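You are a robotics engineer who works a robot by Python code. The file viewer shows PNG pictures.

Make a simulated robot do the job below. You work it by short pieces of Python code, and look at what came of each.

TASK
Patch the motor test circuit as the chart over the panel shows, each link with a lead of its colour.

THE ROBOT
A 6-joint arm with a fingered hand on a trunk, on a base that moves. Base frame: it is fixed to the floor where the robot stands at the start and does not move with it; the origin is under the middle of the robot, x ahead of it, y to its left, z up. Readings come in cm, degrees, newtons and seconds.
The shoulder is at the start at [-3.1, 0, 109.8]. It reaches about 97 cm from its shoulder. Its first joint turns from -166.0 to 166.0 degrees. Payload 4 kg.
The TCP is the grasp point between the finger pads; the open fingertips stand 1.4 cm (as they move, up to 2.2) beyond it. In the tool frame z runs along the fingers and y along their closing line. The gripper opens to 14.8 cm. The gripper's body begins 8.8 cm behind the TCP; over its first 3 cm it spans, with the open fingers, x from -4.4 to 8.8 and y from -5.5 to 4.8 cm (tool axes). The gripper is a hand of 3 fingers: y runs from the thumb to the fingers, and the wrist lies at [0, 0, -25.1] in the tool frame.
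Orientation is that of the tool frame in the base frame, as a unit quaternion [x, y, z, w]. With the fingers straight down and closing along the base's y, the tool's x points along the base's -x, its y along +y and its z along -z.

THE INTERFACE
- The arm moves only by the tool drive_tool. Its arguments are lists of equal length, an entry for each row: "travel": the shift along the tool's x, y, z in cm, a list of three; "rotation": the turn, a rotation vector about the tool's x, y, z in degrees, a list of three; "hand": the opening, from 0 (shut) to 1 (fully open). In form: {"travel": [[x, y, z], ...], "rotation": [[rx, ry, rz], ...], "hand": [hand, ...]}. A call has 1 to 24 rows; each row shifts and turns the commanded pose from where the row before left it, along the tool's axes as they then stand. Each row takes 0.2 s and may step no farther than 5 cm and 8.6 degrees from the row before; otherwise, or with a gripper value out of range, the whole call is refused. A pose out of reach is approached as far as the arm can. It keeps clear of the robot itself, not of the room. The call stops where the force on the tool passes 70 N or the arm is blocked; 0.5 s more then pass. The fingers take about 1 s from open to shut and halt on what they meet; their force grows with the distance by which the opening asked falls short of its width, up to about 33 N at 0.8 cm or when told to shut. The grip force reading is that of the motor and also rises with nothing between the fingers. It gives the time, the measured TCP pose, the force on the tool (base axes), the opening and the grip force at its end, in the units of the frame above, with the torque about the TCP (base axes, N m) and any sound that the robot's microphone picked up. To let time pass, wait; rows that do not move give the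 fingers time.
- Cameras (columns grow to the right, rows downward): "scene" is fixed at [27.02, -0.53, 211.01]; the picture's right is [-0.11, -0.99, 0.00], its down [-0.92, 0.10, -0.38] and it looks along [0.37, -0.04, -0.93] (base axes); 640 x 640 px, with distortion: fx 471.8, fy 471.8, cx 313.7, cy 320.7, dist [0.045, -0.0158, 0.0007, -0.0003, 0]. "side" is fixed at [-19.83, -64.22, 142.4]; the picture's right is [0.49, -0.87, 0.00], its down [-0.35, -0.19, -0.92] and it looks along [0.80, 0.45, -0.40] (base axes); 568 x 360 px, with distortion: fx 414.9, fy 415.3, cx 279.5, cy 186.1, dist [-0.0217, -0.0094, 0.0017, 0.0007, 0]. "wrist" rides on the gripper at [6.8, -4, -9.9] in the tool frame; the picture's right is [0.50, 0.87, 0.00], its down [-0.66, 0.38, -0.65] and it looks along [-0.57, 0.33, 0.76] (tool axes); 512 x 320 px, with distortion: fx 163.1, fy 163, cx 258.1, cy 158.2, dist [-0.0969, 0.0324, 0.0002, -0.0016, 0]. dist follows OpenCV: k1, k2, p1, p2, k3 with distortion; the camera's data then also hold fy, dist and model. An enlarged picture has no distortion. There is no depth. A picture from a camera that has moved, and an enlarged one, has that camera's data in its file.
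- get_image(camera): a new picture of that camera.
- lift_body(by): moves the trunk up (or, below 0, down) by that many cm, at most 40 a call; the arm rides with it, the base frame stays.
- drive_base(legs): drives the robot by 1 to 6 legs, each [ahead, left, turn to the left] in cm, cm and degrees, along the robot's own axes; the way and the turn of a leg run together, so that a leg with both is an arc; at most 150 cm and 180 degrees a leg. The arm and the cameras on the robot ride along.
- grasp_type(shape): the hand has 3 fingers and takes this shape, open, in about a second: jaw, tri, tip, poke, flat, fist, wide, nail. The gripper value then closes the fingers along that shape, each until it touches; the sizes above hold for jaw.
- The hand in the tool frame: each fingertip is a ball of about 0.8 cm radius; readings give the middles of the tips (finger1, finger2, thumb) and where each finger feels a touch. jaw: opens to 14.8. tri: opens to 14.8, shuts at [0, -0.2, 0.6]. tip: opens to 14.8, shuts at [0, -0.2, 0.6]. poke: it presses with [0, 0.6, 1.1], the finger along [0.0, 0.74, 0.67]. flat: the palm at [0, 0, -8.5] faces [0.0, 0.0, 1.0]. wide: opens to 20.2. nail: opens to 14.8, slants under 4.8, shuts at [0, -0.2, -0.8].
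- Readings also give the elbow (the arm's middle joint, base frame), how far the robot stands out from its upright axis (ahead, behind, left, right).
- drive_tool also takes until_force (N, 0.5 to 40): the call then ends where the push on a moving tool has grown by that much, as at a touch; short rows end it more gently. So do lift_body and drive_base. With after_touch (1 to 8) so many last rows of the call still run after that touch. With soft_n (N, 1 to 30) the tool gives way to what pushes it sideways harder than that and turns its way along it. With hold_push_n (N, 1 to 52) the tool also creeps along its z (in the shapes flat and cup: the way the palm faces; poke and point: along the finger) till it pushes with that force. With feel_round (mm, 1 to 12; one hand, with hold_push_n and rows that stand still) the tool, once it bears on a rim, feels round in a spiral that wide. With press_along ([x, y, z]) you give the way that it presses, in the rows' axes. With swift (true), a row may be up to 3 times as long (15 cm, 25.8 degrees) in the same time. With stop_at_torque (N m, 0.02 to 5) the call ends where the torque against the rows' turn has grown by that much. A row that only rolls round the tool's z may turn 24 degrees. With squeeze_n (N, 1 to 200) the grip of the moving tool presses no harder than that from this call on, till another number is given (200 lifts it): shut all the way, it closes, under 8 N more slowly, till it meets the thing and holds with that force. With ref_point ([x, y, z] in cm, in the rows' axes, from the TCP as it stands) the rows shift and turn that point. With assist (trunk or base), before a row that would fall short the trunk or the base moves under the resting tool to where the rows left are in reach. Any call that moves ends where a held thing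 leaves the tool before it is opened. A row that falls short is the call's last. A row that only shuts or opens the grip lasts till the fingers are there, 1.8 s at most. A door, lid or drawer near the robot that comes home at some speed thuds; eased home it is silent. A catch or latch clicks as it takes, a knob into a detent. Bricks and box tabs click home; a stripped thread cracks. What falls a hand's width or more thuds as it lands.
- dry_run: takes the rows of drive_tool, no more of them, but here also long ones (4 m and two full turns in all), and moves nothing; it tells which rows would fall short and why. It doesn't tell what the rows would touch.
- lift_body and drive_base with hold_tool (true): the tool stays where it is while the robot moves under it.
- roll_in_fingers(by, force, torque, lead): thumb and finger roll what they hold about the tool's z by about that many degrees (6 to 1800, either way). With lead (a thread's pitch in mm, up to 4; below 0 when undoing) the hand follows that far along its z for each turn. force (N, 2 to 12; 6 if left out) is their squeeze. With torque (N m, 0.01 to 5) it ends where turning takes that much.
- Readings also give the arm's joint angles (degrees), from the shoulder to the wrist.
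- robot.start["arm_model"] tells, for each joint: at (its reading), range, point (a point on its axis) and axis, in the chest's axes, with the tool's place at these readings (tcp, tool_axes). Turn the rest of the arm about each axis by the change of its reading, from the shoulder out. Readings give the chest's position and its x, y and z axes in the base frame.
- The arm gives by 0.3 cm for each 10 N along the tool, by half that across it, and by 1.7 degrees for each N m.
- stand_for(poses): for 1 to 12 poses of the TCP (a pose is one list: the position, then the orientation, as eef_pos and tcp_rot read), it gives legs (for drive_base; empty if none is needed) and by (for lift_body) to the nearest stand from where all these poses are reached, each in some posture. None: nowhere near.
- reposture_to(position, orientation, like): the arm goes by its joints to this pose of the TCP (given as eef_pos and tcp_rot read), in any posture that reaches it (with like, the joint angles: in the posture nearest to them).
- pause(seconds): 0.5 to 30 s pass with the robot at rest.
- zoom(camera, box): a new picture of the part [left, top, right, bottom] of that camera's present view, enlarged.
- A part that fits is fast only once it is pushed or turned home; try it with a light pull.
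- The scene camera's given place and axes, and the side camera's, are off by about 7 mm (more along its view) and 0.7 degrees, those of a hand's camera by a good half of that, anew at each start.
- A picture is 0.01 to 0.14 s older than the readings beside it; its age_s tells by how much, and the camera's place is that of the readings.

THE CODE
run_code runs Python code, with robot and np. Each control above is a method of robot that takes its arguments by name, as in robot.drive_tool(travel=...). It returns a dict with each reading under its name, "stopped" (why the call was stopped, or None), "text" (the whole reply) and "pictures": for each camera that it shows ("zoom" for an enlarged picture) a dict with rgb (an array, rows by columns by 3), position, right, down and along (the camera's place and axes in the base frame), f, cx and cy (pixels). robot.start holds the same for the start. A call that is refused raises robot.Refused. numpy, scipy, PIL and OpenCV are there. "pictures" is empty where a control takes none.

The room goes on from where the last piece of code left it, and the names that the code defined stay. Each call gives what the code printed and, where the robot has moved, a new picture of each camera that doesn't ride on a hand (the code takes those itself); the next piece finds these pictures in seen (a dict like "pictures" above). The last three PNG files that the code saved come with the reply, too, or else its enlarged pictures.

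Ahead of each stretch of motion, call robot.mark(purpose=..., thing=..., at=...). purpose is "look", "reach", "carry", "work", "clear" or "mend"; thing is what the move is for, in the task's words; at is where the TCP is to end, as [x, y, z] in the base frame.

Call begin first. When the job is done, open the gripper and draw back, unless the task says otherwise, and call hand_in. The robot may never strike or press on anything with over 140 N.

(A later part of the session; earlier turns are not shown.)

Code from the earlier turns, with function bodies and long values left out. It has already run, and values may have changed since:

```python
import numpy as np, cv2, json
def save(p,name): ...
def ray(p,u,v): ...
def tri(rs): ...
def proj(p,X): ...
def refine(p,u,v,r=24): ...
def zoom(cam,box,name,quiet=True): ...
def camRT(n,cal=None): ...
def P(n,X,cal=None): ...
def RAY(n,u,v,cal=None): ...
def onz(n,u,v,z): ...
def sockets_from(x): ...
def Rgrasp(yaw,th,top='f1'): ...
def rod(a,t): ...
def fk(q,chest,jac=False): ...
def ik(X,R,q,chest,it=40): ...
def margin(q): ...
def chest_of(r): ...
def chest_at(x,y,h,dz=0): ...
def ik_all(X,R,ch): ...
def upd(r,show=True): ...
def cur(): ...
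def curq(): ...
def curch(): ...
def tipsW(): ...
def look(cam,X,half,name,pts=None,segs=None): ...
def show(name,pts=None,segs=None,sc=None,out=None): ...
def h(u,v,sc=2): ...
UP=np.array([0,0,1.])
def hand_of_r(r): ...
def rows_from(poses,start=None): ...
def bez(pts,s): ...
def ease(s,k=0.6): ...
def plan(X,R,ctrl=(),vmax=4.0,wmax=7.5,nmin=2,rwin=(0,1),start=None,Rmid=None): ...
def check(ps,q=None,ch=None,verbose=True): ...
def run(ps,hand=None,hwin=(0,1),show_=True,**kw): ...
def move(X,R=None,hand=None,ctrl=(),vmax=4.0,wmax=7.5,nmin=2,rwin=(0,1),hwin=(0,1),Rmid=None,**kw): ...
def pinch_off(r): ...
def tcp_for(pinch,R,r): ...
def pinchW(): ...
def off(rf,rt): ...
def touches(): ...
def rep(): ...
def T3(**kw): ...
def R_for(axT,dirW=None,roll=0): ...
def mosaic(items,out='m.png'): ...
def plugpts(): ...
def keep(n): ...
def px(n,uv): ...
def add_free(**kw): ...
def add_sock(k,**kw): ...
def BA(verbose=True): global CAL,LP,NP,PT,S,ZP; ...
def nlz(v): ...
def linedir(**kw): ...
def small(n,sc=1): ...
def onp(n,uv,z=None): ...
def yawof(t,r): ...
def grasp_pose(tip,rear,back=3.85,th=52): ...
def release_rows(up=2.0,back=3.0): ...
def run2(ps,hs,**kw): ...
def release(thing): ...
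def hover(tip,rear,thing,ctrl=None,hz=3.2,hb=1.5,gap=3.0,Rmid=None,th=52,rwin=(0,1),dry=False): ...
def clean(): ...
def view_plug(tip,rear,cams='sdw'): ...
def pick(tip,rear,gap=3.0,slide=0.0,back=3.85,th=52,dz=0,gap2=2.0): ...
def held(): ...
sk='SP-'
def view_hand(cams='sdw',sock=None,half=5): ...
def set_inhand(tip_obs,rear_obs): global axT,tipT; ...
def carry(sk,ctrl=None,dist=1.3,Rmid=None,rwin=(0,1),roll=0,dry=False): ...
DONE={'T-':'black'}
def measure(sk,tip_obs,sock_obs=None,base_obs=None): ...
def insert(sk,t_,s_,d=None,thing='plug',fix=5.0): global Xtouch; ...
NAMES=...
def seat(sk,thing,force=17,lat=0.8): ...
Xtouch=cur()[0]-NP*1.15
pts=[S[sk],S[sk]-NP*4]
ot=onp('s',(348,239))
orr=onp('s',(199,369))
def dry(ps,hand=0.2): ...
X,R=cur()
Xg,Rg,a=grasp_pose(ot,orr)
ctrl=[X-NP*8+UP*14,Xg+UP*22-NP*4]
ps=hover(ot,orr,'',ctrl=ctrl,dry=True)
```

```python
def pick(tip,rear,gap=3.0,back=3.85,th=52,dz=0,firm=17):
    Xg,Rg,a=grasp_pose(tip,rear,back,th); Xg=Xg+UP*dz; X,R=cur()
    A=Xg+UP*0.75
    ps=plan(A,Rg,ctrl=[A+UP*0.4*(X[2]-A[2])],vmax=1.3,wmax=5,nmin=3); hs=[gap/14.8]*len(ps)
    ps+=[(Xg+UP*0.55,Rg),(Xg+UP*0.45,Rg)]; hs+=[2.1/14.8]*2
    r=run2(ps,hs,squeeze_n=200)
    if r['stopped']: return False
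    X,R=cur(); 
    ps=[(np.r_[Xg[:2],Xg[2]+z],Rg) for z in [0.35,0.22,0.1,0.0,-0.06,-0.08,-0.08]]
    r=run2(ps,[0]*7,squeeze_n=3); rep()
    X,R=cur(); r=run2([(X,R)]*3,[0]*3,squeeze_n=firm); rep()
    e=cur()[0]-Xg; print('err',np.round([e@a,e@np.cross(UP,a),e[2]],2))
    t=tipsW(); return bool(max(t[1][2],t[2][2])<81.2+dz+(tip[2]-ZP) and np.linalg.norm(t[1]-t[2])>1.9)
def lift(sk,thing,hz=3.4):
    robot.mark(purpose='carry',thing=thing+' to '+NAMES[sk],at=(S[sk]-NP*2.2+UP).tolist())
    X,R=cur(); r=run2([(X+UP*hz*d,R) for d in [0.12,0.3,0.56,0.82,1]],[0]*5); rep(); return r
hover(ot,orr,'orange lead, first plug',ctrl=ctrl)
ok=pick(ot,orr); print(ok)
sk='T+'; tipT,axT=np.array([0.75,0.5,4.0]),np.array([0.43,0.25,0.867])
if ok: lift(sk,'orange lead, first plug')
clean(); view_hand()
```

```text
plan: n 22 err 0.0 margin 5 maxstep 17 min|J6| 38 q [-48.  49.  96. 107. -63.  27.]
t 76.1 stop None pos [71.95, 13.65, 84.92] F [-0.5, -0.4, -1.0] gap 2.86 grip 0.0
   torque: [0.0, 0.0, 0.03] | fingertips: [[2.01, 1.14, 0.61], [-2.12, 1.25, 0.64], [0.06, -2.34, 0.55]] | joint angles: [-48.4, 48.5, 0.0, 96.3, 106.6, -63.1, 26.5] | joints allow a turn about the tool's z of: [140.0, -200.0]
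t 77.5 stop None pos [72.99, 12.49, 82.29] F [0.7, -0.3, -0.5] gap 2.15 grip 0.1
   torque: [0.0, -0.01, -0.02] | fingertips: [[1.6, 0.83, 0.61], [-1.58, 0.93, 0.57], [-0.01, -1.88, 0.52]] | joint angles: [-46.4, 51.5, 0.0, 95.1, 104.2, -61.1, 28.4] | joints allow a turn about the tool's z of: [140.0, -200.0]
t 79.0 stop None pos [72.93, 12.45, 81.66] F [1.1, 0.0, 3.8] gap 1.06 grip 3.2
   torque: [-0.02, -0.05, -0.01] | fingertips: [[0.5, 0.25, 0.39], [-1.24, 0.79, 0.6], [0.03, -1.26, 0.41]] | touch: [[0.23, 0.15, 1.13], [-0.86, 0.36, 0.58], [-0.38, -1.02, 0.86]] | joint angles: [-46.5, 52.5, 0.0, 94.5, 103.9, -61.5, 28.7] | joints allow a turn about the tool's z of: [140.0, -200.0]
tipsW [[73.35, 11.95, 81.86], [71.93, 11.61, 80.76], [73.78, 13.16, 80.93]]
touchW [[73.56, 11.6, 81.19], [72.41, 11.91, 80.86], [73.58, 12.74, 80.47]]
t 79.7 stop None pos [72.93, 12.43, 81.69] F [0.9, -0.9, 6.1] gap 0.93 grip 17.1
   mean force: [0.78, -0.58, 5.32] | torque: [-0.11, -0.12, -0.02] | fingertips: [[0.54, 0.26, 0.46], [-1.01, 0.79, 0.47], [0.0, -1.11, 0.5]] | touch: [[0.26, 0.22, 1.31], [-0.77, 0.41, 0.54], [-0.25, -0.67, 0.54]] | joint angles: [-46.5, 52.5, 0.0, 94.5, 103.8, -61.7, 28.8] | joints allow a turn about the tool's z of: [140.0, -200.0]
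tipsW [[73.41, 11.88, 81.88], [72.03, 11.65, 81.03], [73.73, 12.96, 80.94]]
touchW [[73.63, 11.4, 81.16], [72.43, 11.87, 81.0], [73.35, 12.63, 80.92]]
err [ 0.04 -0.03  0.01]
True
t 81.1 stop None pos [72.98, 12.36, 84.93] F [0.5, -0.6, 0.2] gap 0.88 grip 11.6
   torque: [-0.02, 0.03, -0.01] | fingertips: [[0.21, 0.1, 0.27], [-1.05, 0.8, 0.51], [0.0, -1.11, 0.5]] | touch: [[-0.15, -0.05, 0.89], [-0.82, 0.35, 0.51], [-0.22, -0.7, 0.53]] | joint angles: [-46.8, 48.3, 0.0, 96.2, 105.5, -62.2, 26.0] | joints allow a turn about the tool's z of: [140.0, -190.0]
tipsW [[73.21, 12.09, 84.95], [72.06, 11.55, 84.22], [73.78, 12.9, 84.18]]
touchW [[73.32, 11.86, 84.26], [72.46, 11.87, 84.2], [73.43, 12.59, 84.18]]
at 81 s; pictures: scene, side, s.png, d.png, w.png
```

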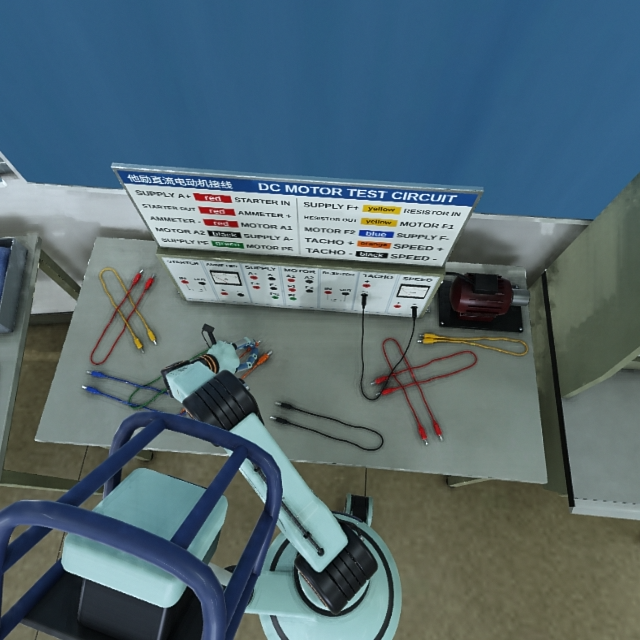

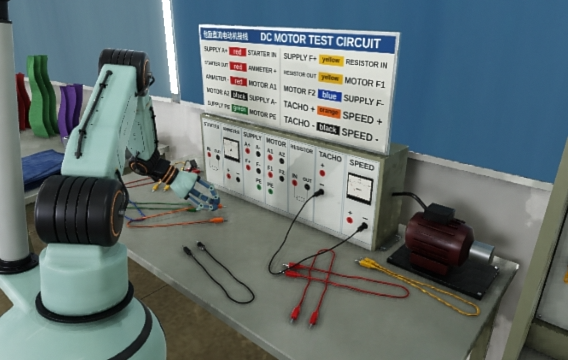

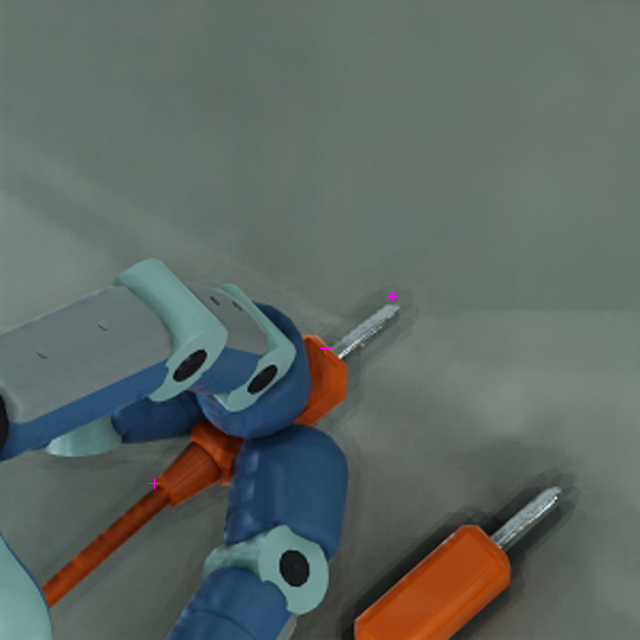

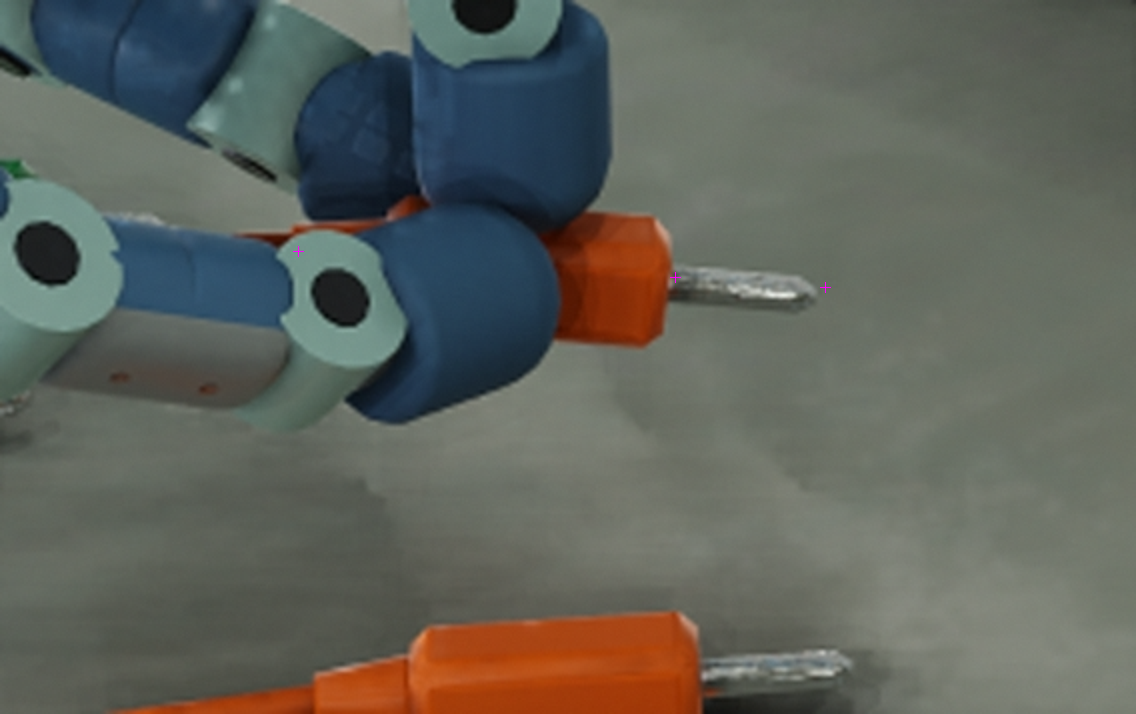

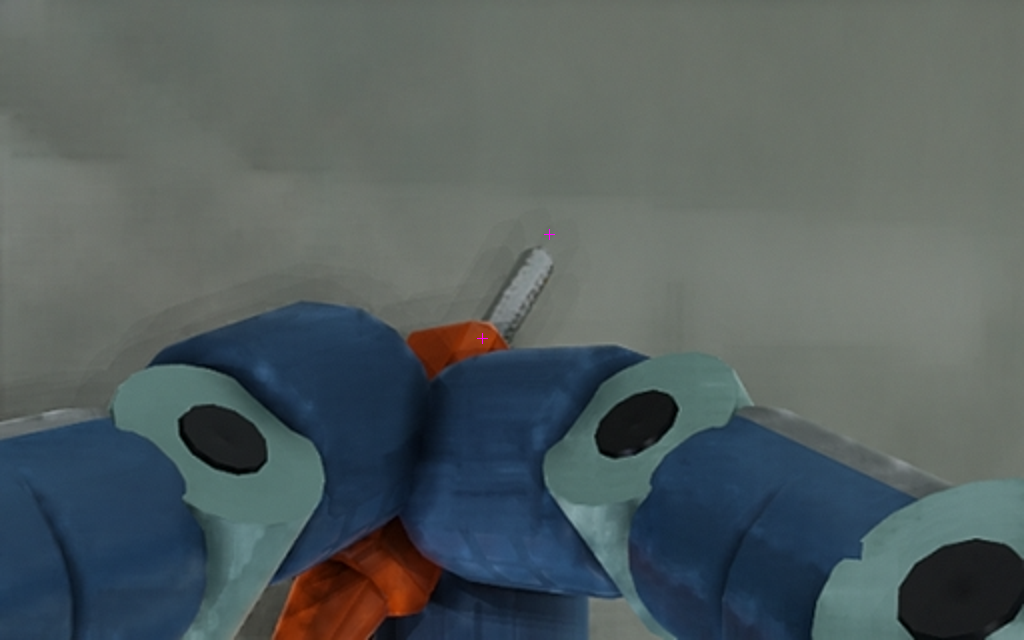

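```python
set_inhand(dict(s=(398,306),d=(816,295),w=(543,250)),dict(s=(164,495),d=(293,252)))
carry(sk,ctrl=lambda X,Xp:[X+UP*10,Xp-NP*7+UP*2]); clean(); view_hand(sock=sk)
```

```text
len 5.6 res [0.06 0.05 0.05] [0. 0.] tipT [0.59 0.57 3.98] axT [0.416 0.2   0.887] tilt 27.4 side 2.0
plan: n 19 err 0.0 margin 11 maxstep 11 min|J6| 39 q [  5.  18. 130.  -4. -39.  61.]
t 85.1 stop None pos [76.22, -19.23, 99.67] F [-0.1, 0.3, -0.9] gap 0.94 grip 11.8
   torque: [0.0, 0.0, -0.03] | fingertips: [[0.21, 0.1, 0.27], [-1.07, 0.76, 0.48], [0.0, -1.11, 0.5]] | touch: [[-0.27, -0.11, 0.71], [-0.77, 0.34, 0.49], [-0.16, -0.63, 0.49]] | joint angles: [5.4, 18.2, 0.0, 129.9, -4.3, -39.9, 62.0] | joints allow a turn about the tool's z of: [110.0, -230.0]
at 89 s; pictures: scene, side, s.png, d.png, w.png
```

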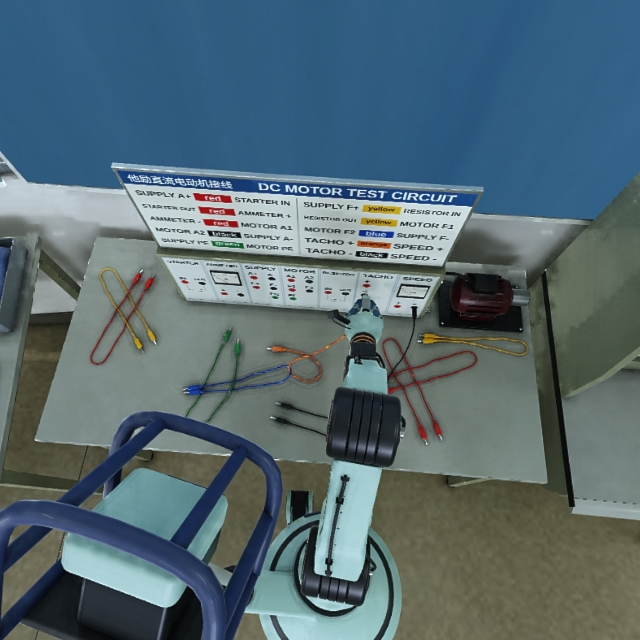

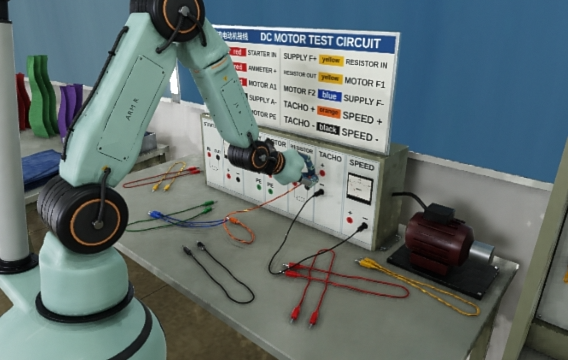

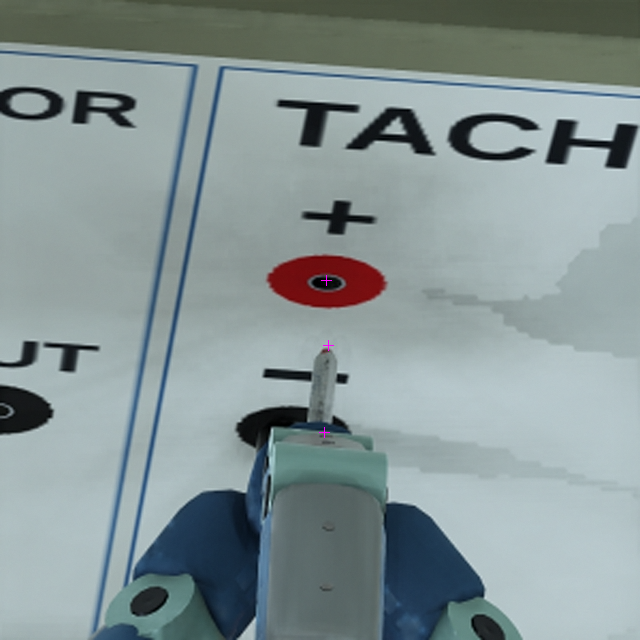

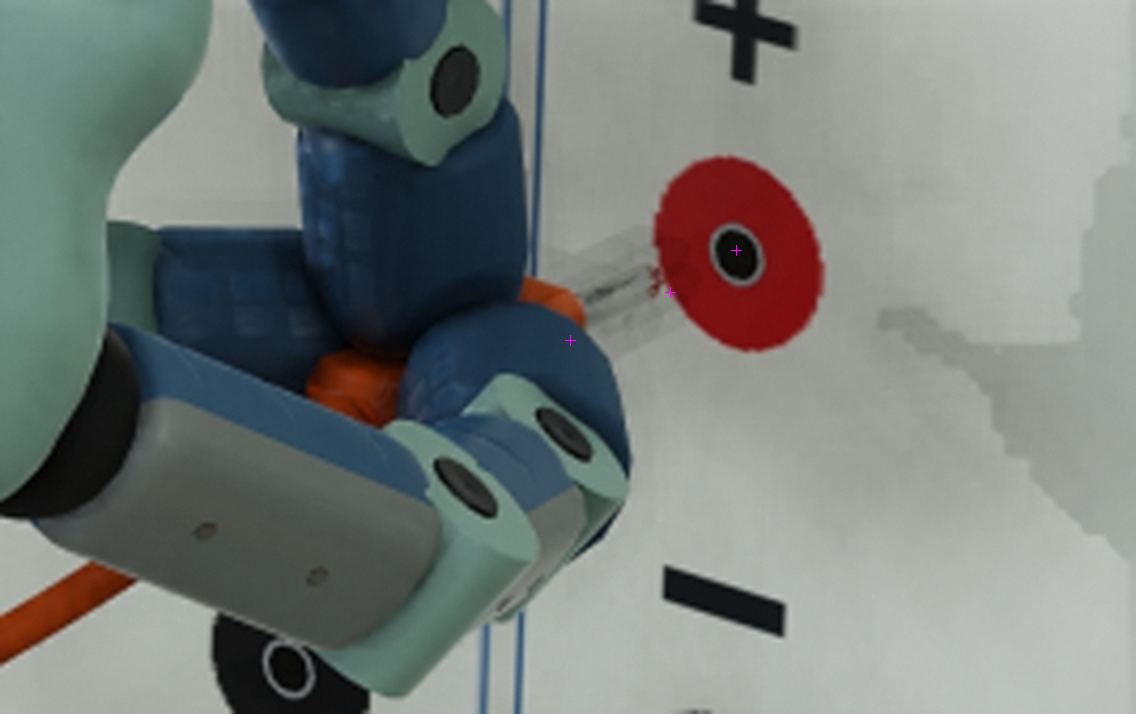

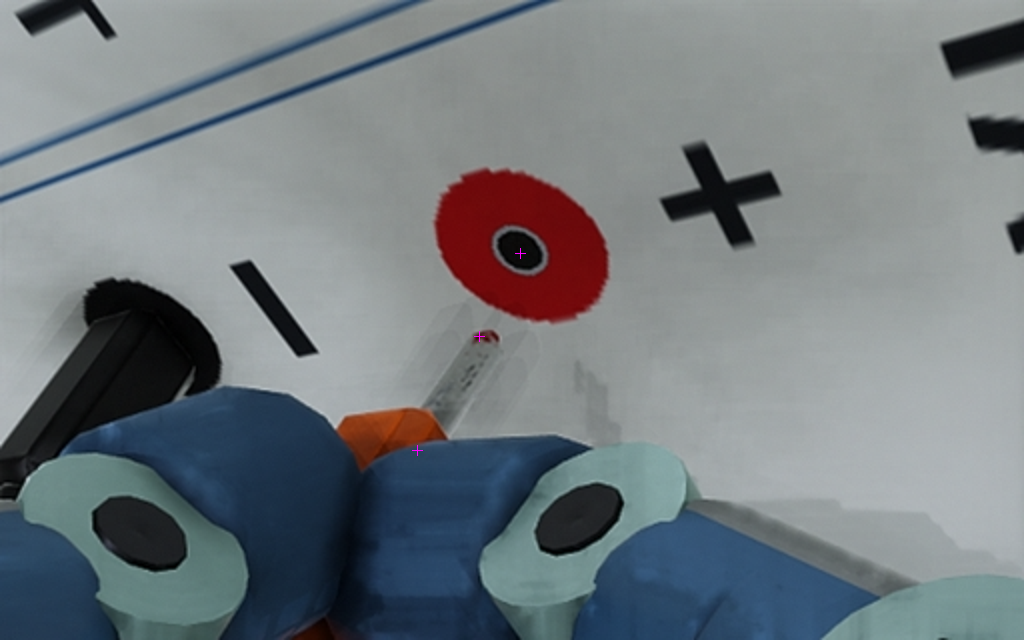

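```python
def seat(sk,thing,target=2.05,lat=0.8):
    X,R=cur(); dv=nlz(X-Xtouch); dep=dv[0]; cor=-(LP*dv[1]+UP*dv[2])*lat
    n=max(2,int(np.ceil((target-dep)/0.28))); xs=np.linspace(0,target-dep,n+1)[1:]
    ps=[(X+cor*0.5,R)]+[(X+NP*x+cor,R) for x in xs]; ps.append(ps[-1])
    r=run(ps,until_force=22,squeeze_n=30); dep=nlz(cur()[0]-Xtouch); F=nlz(np.array(r['contact_force'])); print('depth',dep.round(2),'F',F.round(1))
    k=0
    while 'snap' not in r['text'] and k<3 and not r['stopped'] and dep[0]<1.9:
        X,R=cur(); r=run([(X+NP*0.2,R)]*2); dep=nlz(cur()[0]-Xtouch); F=nlz(np.array(r['contact_force'])); print('depth',dep.round(2),'F',F.round(1)); k+=1
    if 'snap' not in r['text']: return False
    DONE[sk]=thing
    return pull(F)
def pull(F):
    X,R=cur()
    r=run([(X-NP*x,R) for x in np.arange(0.1,0.35+max(0,-F[0])*0.04,0.1)],until_force=float(max(2.5,2.2-F[0]))); F=nlz(np.array(r['contact_force']))
    print('pull depth',nlz(cur()[0]-Xtouch).round(2),'F',F.round(1)); return True
add_sock('T+',w=(520,250)); add_free(s=(325,349),d=(660,277),w=(489,333))
t_,s_,d=measure(sk,dict(s=(325,349),d=(660,277),w=(489,333)),dict(s=(326,282),d=(738,255),w=(520,250)),dict(s=(319,422),d=(585,311),w=(434,420)))
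print(insert(sk,t_,s_,d,'orange plug'))
clean(); look('scene',[64,10,80.5],24,'s'); look('side',[68,2,81],14,'d');
```

```text
tip-sock [-1.31 -0.02  0.17] res [0.04 0.02 0.04] [0.03 0.01 0.04] sock dev [ 0.02  0.   -0.04] dir(l,z) [-2.4  1.1]
t 92.0 stop None pos [77.97, -19.54, 99.56] F [-2.7, -0.3, -0.4] gap 0.95 grip 12.4
   torque: [0.01, -0.02, -0.04] | fingertips: [[0.21, 0.1, 0.27], [-1.07, 0.76, 0.48], [0.0, -1.11, 0.5]] | touch: [[-0.42, -0.13, 0.57], [-0.84, 0.26, 0.5], [-0.27, -0.66, 0.53]] | joint angles: [5.0, 20.0, 0.0, 126.5, -3.8, -38.2, 61.8] | joints allow a turn about the tool's z of: [110.0, -230.0]
depth [0.46 0.02 0.06] F [-2.6 -0.8 -0.4]
t 94.2 stop None pos [79.48, -19.76, 99.7] F [0.0, 0.7, 2.4] gap 0.36 grip 29.9
   torque: [0.0, -0.03, 0.0] | fingertips: [[0.39, -0.06, 0.39], [-0.18, 0.78, 0.45], [0.0, -1.11, 0.5]] | joint angles: [4.8, 21.3, 0.0, 123.4, -3.6, -36.6, 61.7] | joints allow a turn about the tool's z of: [110.0, -230.0]
depth [1.99 0.09 0.2 ] F [-0.1  0.7  2.4]
False
at 95 s; pictures: scene, side, s.png, d.png
```

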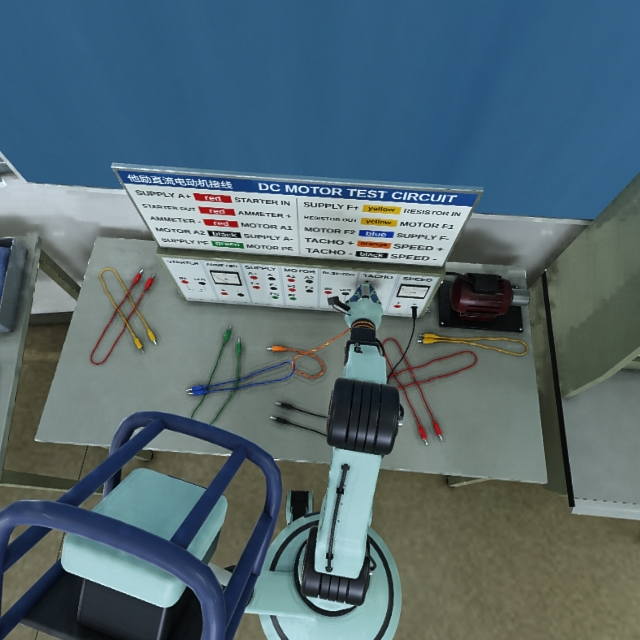

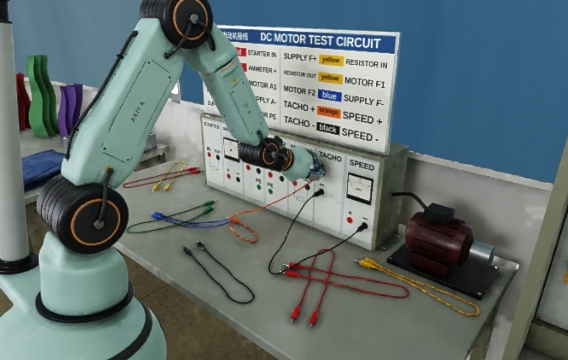

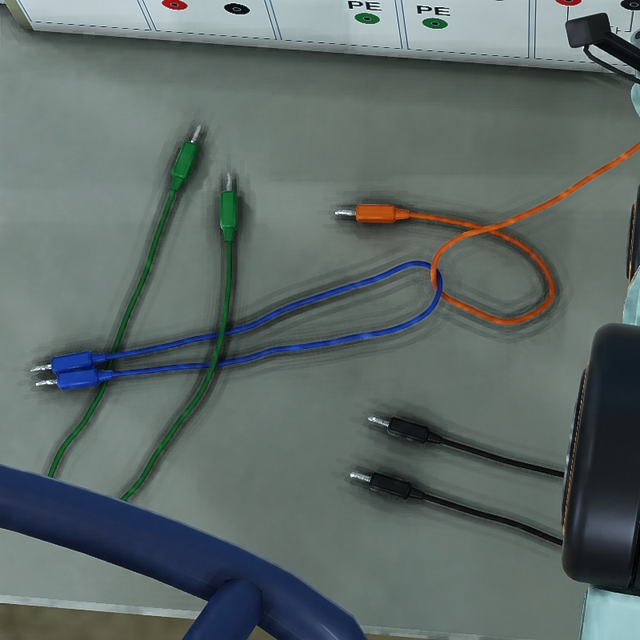

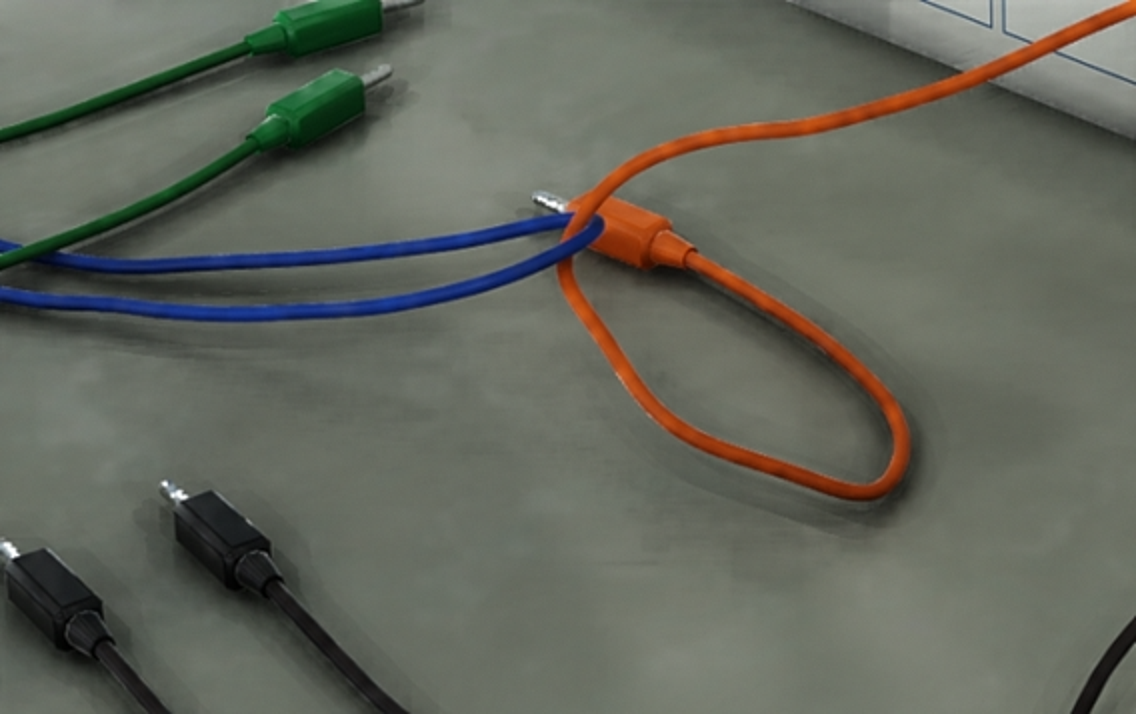

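```python
X,R=cur(); rep()
robot.mark(purpose='mend',thing='orange plug in TACHO +: grip anew',at=(Xtouch+NP*0.9-UP).tolist())
ps=[(X+UP*0.35-NP*0.1,R),(X+UP*0.45-NP*0.5,R),(X+UP*0.3-NP*1.0,R),(X+UP*0.0-NP*1.2,R),(X+UP*0.0-NP*1.2,R)]
r=run2(ps,[0.6/14.8,1.6/14.8,2.5/14.8,2.5/14.8,2.5/14.8],squeeze_n=200); rep()
clean(); pts=[S[sk],S[sk]-NP*4]
look('side',S[sk]-NP*2,5,'d',pts); look('wrist',S[sk]-NP*2,5,'w',pts);
```

```text
tipsW [[80.01, -19.63, 99.79], [79.8, -20.62, 99.71], [79.89, -18.88, 98.96]]
touchW [None, None, None]
t 95.8 stop None pos [78.4, -19.66, 99.45] F [0.2, -0.3, 0.3] gap 2.63 grip 0.1
   torque: [-0.04, 0.02, -0.01] | fingertips: [[1.7, 1.0, 0.52], [-1.75, 1.11, 0.53], [-0.01, -2.01, 0.46]] | joint angles: [5.0, 20.4, 0.0, 125.6, -4.0, -37.8, 61.9] | joints allow a turn about the tool's z of: [110.0, -230.0]
tipsW [[79.73, -19.97, 100.97], [78.01, -21.47, 98.37], [78.74, -17.97, 98.32]]
touchW [None, None, None]
at 96 s; pictures: scene, side, d.png, w.png
```

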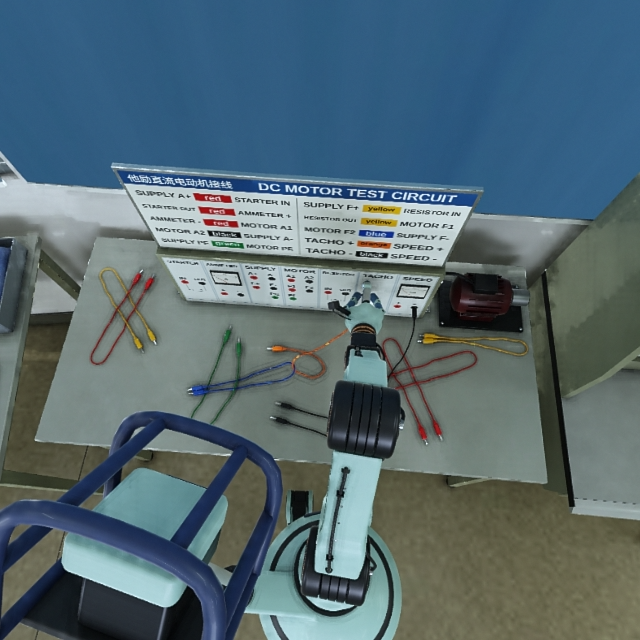

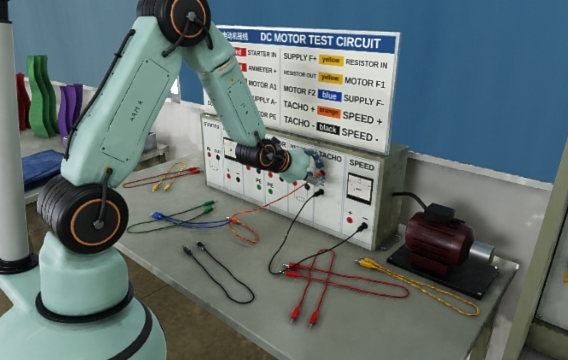

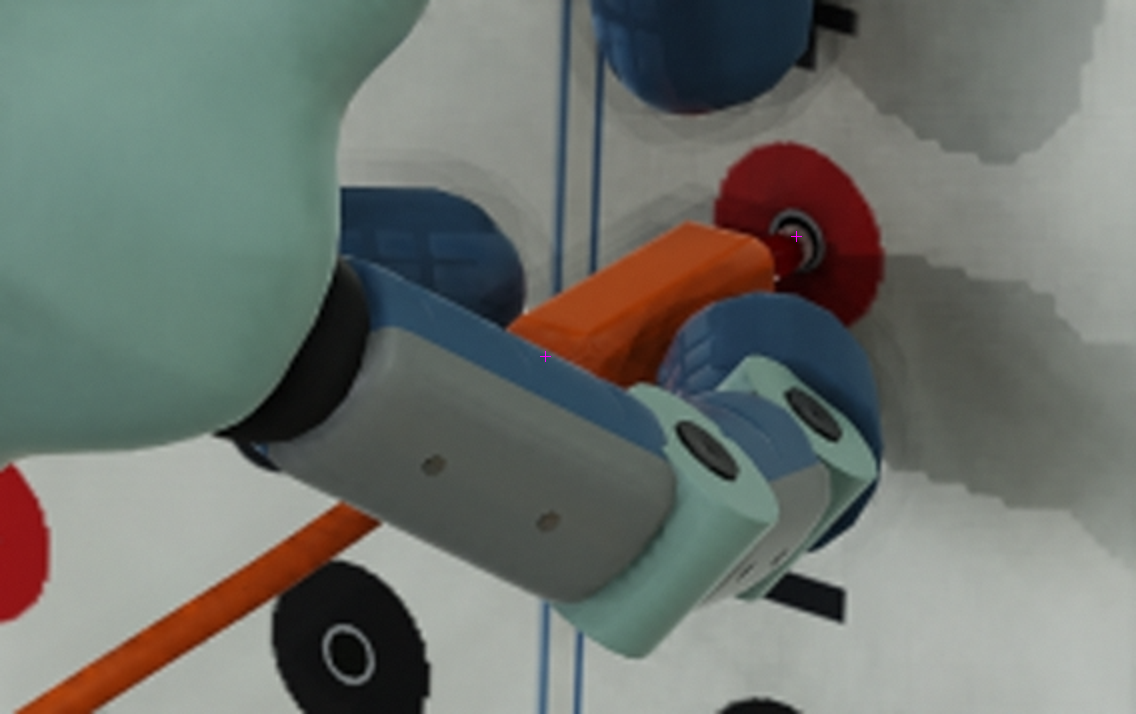

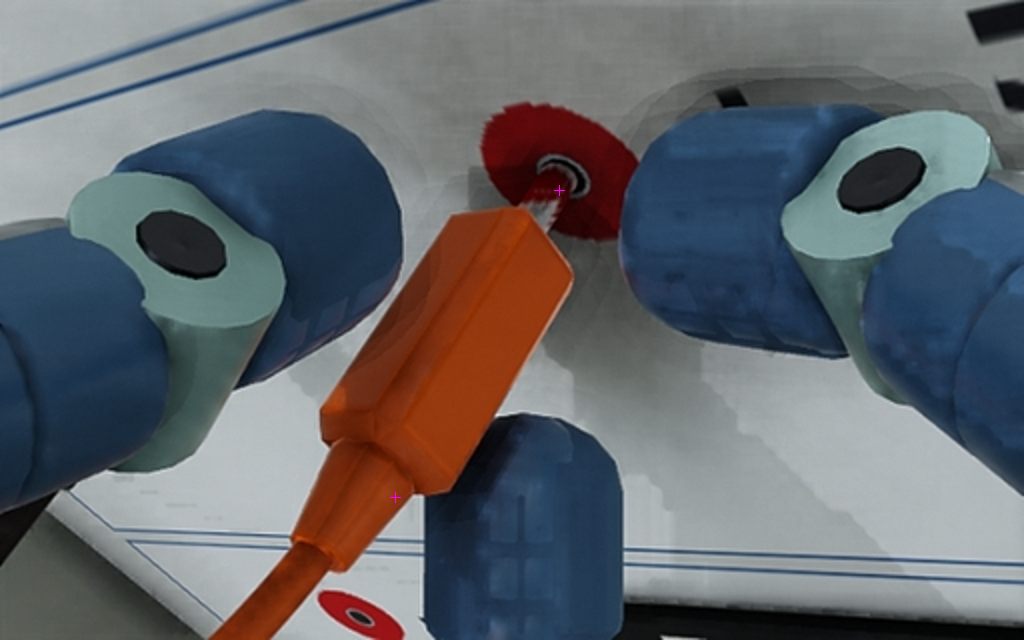

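```python
def regrip_pose(sk,depth,R,low=0.6,back=2.3):
    pin=S[sk]-NP*(1.6-depth+back)-UP*low
    return pin-R@off(1.35,1.35)
X,R=cur(); Xg=regrip_pose(sk,0.68,R); print(nlz(Xg-X))
r=run2([((X+Xg)/2,R),(Xg,R),(Xg,R)],[2.5/14.8]*3)
X,R=cur(); r=run2([(X,R)]*4,[0]*4,squeeze_n=24); rep(); print([nlz(t-S[sk]).round(2) for t in tipsW()])
Xtouch=cur()[0]-NP*0.68+UP*0.1
robot.mark(purpose='work',thing='orange plug into TACHO +',at=(Xtouch+NP*1.7).tolist())
X,R=cur()
r=run([(X+NP*x+UP*0.1,R) for x in [0.25,0.5,0.75,1.0,1.2,1.4,1.4]],until_force=24); rep(); print(nlz(cur()[0]-Xtouch),nlz(np.array(r['contact_force'])))
clean(); look('wrist',S[sk]-NP*1,4,'w');
```

```text
[-0.49941057 -0.25929712 -0.61848514]
t 96.6 stop None pos [77.93, -19.79, 98.9] F [-0.4, 0.1, 0.6] gap 2.58 grip 0.1
   torque: [-0.06, -0.02, 0.0] | fingertips: [[1.7, 1.0, 0.52], [-1.75, 1.11, 0.53], [-0.01, -2.01, 0.46]] | joint angles: [5.4, 21.0, 0.0, 126.4, -4.4, -39.1, 62.1] | joints allow a turn about the tool's z of: [110.0, -230.0]
t 98.3 stop None pos [77.9, -19.74, 99.05] F [0.1, -0.2, 3.6] gap 0.91 grip 24.1
   mean force: [-0.19, 0.14, 1.09] | torque: [-0.06, -0.09, -0.01] | fingertips: [[0.61, 0.43, 0.39], [-1.0, 0.71, 0.61], [-0.03, -1.35, 0.58]] | touch: [[0.27, 0.38, 1.2], [-0.68, 0.26, 0.6], [-0.31, -0.82, 0.47]] | joint angles: [5.4, 20.9, 0.0, 126.5, -4.3, -39.5, 62.1] | joints allow a turn about the tool's z of: [110.0, -230.0]
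tipsW [[78.55, -19.96, 99.54], [77.95, -20.91, 98.33], [78.36, -18.67, 98.15]]
touchW [[79.08, -20.22, 98.89], [78.09, -20.37, 98.38], [78.13, -19.24, 98.23]]
[array([-2.64,  0.01,  0.93]), array([-3.05, -1.04, -0.27]), array([-3.08,  1.23, -0.46])]
t 100.1 stop None pos [78.55, -19.81, 99.33] F [-11.8, 1.1, 5.3] gap 0.92 grip 24.3
   torque: [-0.04, -0.11, -0.05] | fingertips: [[0.53, 0.32, 0.4], [-1.0, 0.71, 0.61], [-0.08, -1.3, 0.5]] | touch: [[0.22, 0.36, 1.22], [-0.68, 0.33, 0.55], [-0.27, -0.79, 0.58]] | joint angles: [5.2, 21.3, 0.0, 124.9, -4.0, -38.2, 62.0] | joints allow a turn about the tool's z of: [110.0, -230.0]
tipsW [[79.17, -19.96, 99.7], [78.6, -20.98, 98.61], [78.92, -18.79, 98.45]]
touchW [[79.72, -20.3, 99.11], [78.7, -20.49, 98.71], [78.9, -19.34, 98.5]]
[1.33119131 0.05787818 0.18      ] [-11.78838223  -1.21821363   5.3       ]
at 100 s; pictures: scene, side, w.png
```

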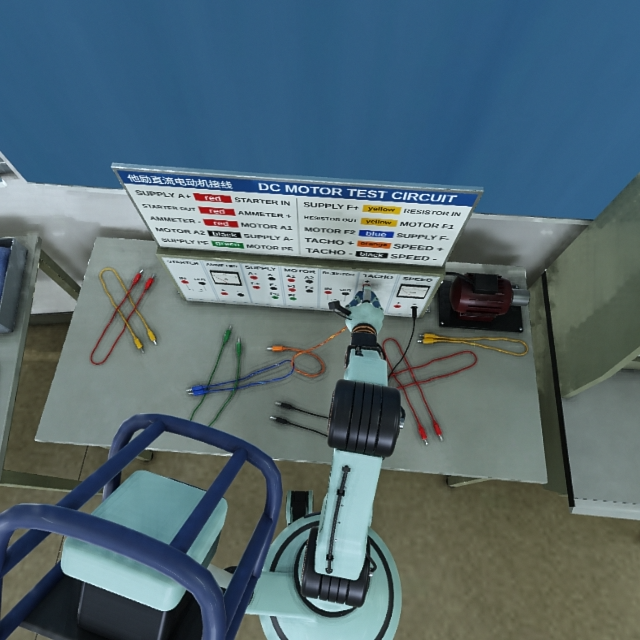

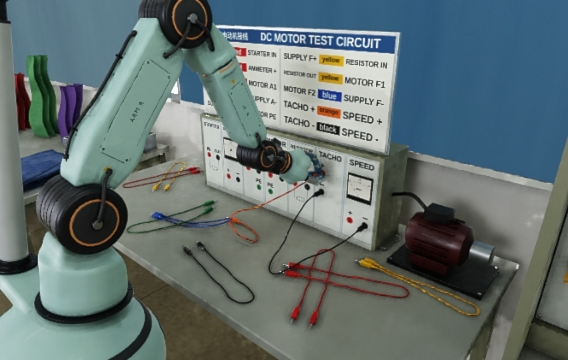

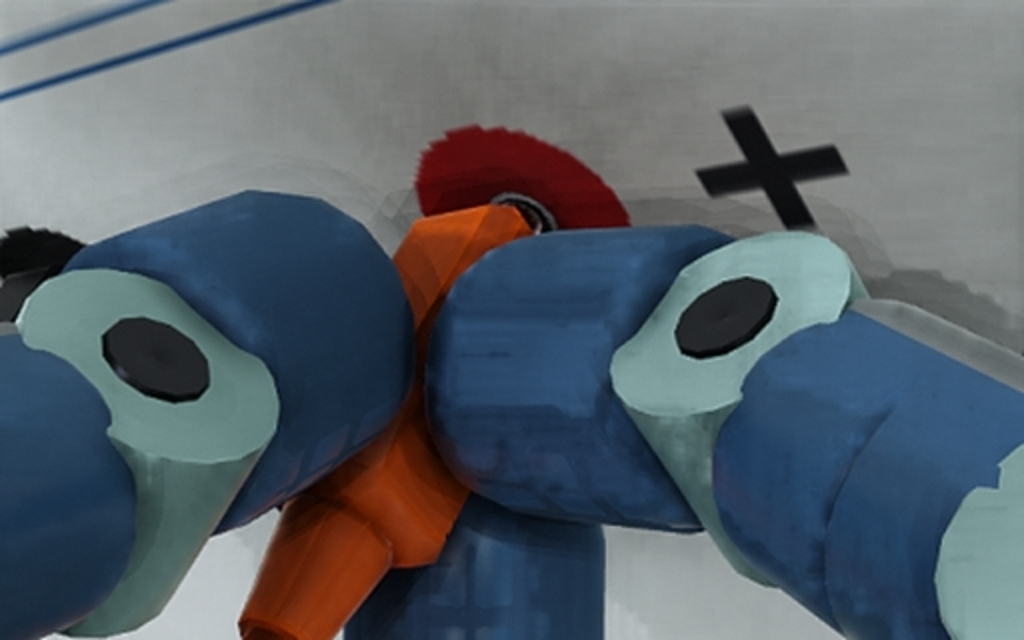

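```python
for k in range(4):
    X,R=cur(); r=run([(X+NP*0.25+UP*0.03,R)]*2); dep=nlz(cur()[0]-Xtouch); F=nlz(np.array(r['contact_force'])); print('depth',dep.round(2),'F',F.round(1))
    if 'snap' in r['text'] or r['stopped'] or dep[0]>2.0: break
if 'snap' in r['text']: DONE[sk]='orange'; pull(F)
clean(); look('wrist',S[sk]-NP*1,4,'w'); look('scene',[69,0,80.7],9,'s');
```

```text
t 100.6 stop None pos [78.94, -19.95, 99.23] F [-9.3, 1.3, 5.9] gap 0.93 grip 24.1
   torque: [-0.05, -0.06, -0.01] | fingertips: [[0.53, 0.32, 0.4], [-0.88, 0.67, 0.57], [-0.08, -1.3, 0.5]] | touch: [[0.18, 0.42, 1.11], [-0.66, 0.27, 0.5], [-0.21, -0.76, 0.52]] | joint angles: [5.2, 21.6, 0.0, 124.3, -4.2, -37.8, 62.1] | joints allow a turn about the tool's z of: [110.0, -230.0] | heard: snap
depth [ 1.74 -0.    0.08] F [-9.4 -0.5  5.9]
t 102.4 stop None pos [78.9, -19.75, 99.29] F [1.7, -0.7, 5.8] gap 0.89 grip 24.1
   torque: [-0.02, -0.13, 0.02] | fingertips: [[0.56, 0.41, 0.37], [-0.88, 0.67, 0.57], [-0.08, -1.3, 0.5]] | touch: [[0.32, 0.42, 1.21], [-0.74, 0.24, 0.53], [-0.21, -0.8, 0.52]] | joint angles: [5.3, 21.5, 0.0, 124.7, -4.3, -38.4, 62.1] | joints allow a turn about the tool's z of: [110.0, -230.0]
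pull depth [1.66 0.18 0.14] F [ 1.8 -0.4  5.8]
at 103 s; pictures: scene, side, w.png, s.png
```

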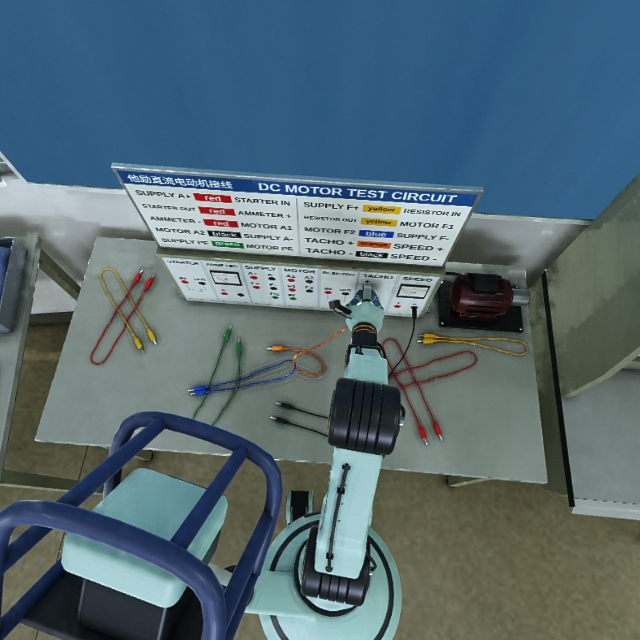

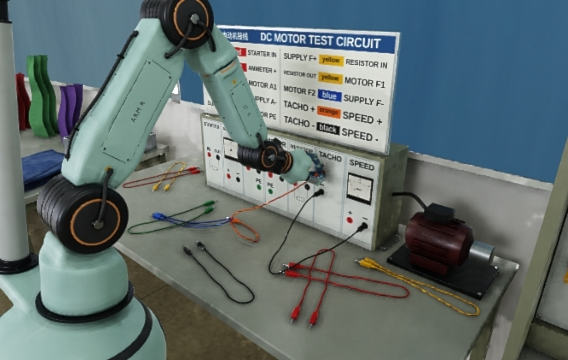

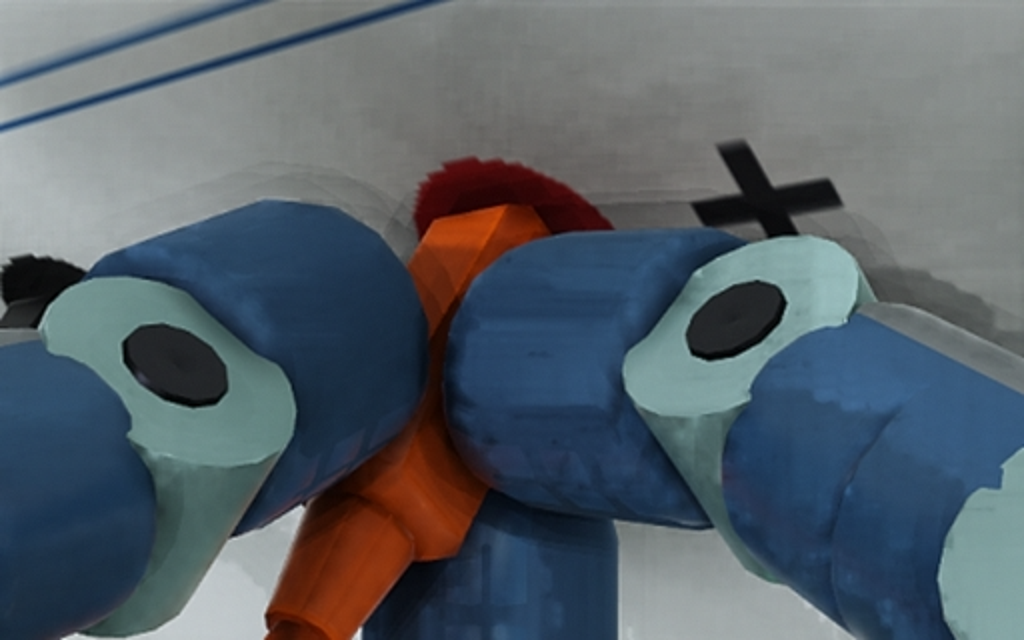

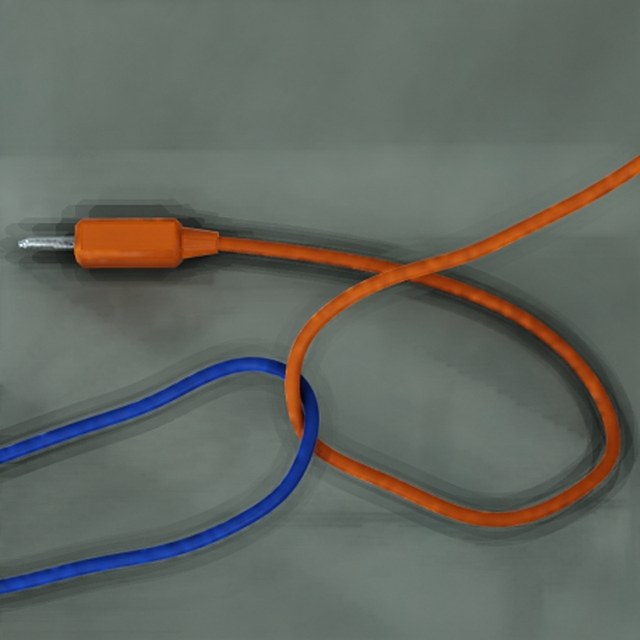

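```python
ot=onp('s',(17,244)); orr=onp('s',(219,243)); print(nlz(ot),nlz(orr),np.linalg.norm(ot-orr),yawof(ot,orr))
def release_rows(up=2.4,back=3.0):
    X,R=cur()
    ps=[(X,R),(X+UP*0.1,R),(X-NP*0.4+UP*0.4,R),(X-NP*1.3+UP*1.2,R),(X-NP*back+UP*up,R)]
    hs=[2.3/14.8]*4+[2.9/14.8]
    return ps,hs
def release(thing):
    ps,hs=release_rows(); robot.mark(purpose='clear',thing=thing,at=ps[-1][0].tolist()); return run2(ps,hs,squeeze_n=200)
release('orange plug in TACHO +')
X,R=cur(); Xg,Rg,a=grasp_pose(ot,orr)
hover(ot,orr,'orange lead, second plug',ctrl=[X-NP*6+UP*4+LP*6,Xg+UP*14+a*3],hb=0.3)
clean(); view_plug(ot,orr,'sdw')
```

```text
[69.9752462  22.21743361 80.72509026] [70.45876436 16.57603186 80.72509026] 5.662084739700737 83.67303008470412
t 105.5 stop None pos [75.98, -19.22, 101.42] F [0.1, 0.2, 0.2] gap 2.99 grip 0.0
   torque: [0.0, 0.02, -0.02] | fingertips: [[1.88, 1.04, 0.58], [-1.98, 1.13, 0.6], [0.0, -2.2, 0.45]] | joint angles: [5.7, 15.4, 0.0, 130.1, -5.0, -37.1, 62.5] | joints allow a turn about the tool's z of: [110.0, -230.0]
plan: n 17 err 0.0 margin 15 maxstep 9 min|J6| 37 q [   2.   46.   95. -116.  -61.   94.]
t 109.2 stop None pos [72.5, 4.06, 85.01] F [-0.1, 0.1, -0.8] gap 3.07 grip 0.1
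   torque: [0.01, 0.02, 0.03] | fingertips: [[2.03, 1.24, 0.59], [-1.9, 1.2, 0.6], [0.0, -2.2, 0.45]] | joint angles: [2.2, 45.8, 0.0, 95.2, -116.5, -61.4, 94.6] | joints allow a turn about the tool's z of: [70.0, -260.0]
at 109 s; pictures: scene, side, s.png, d.png, w.png
```

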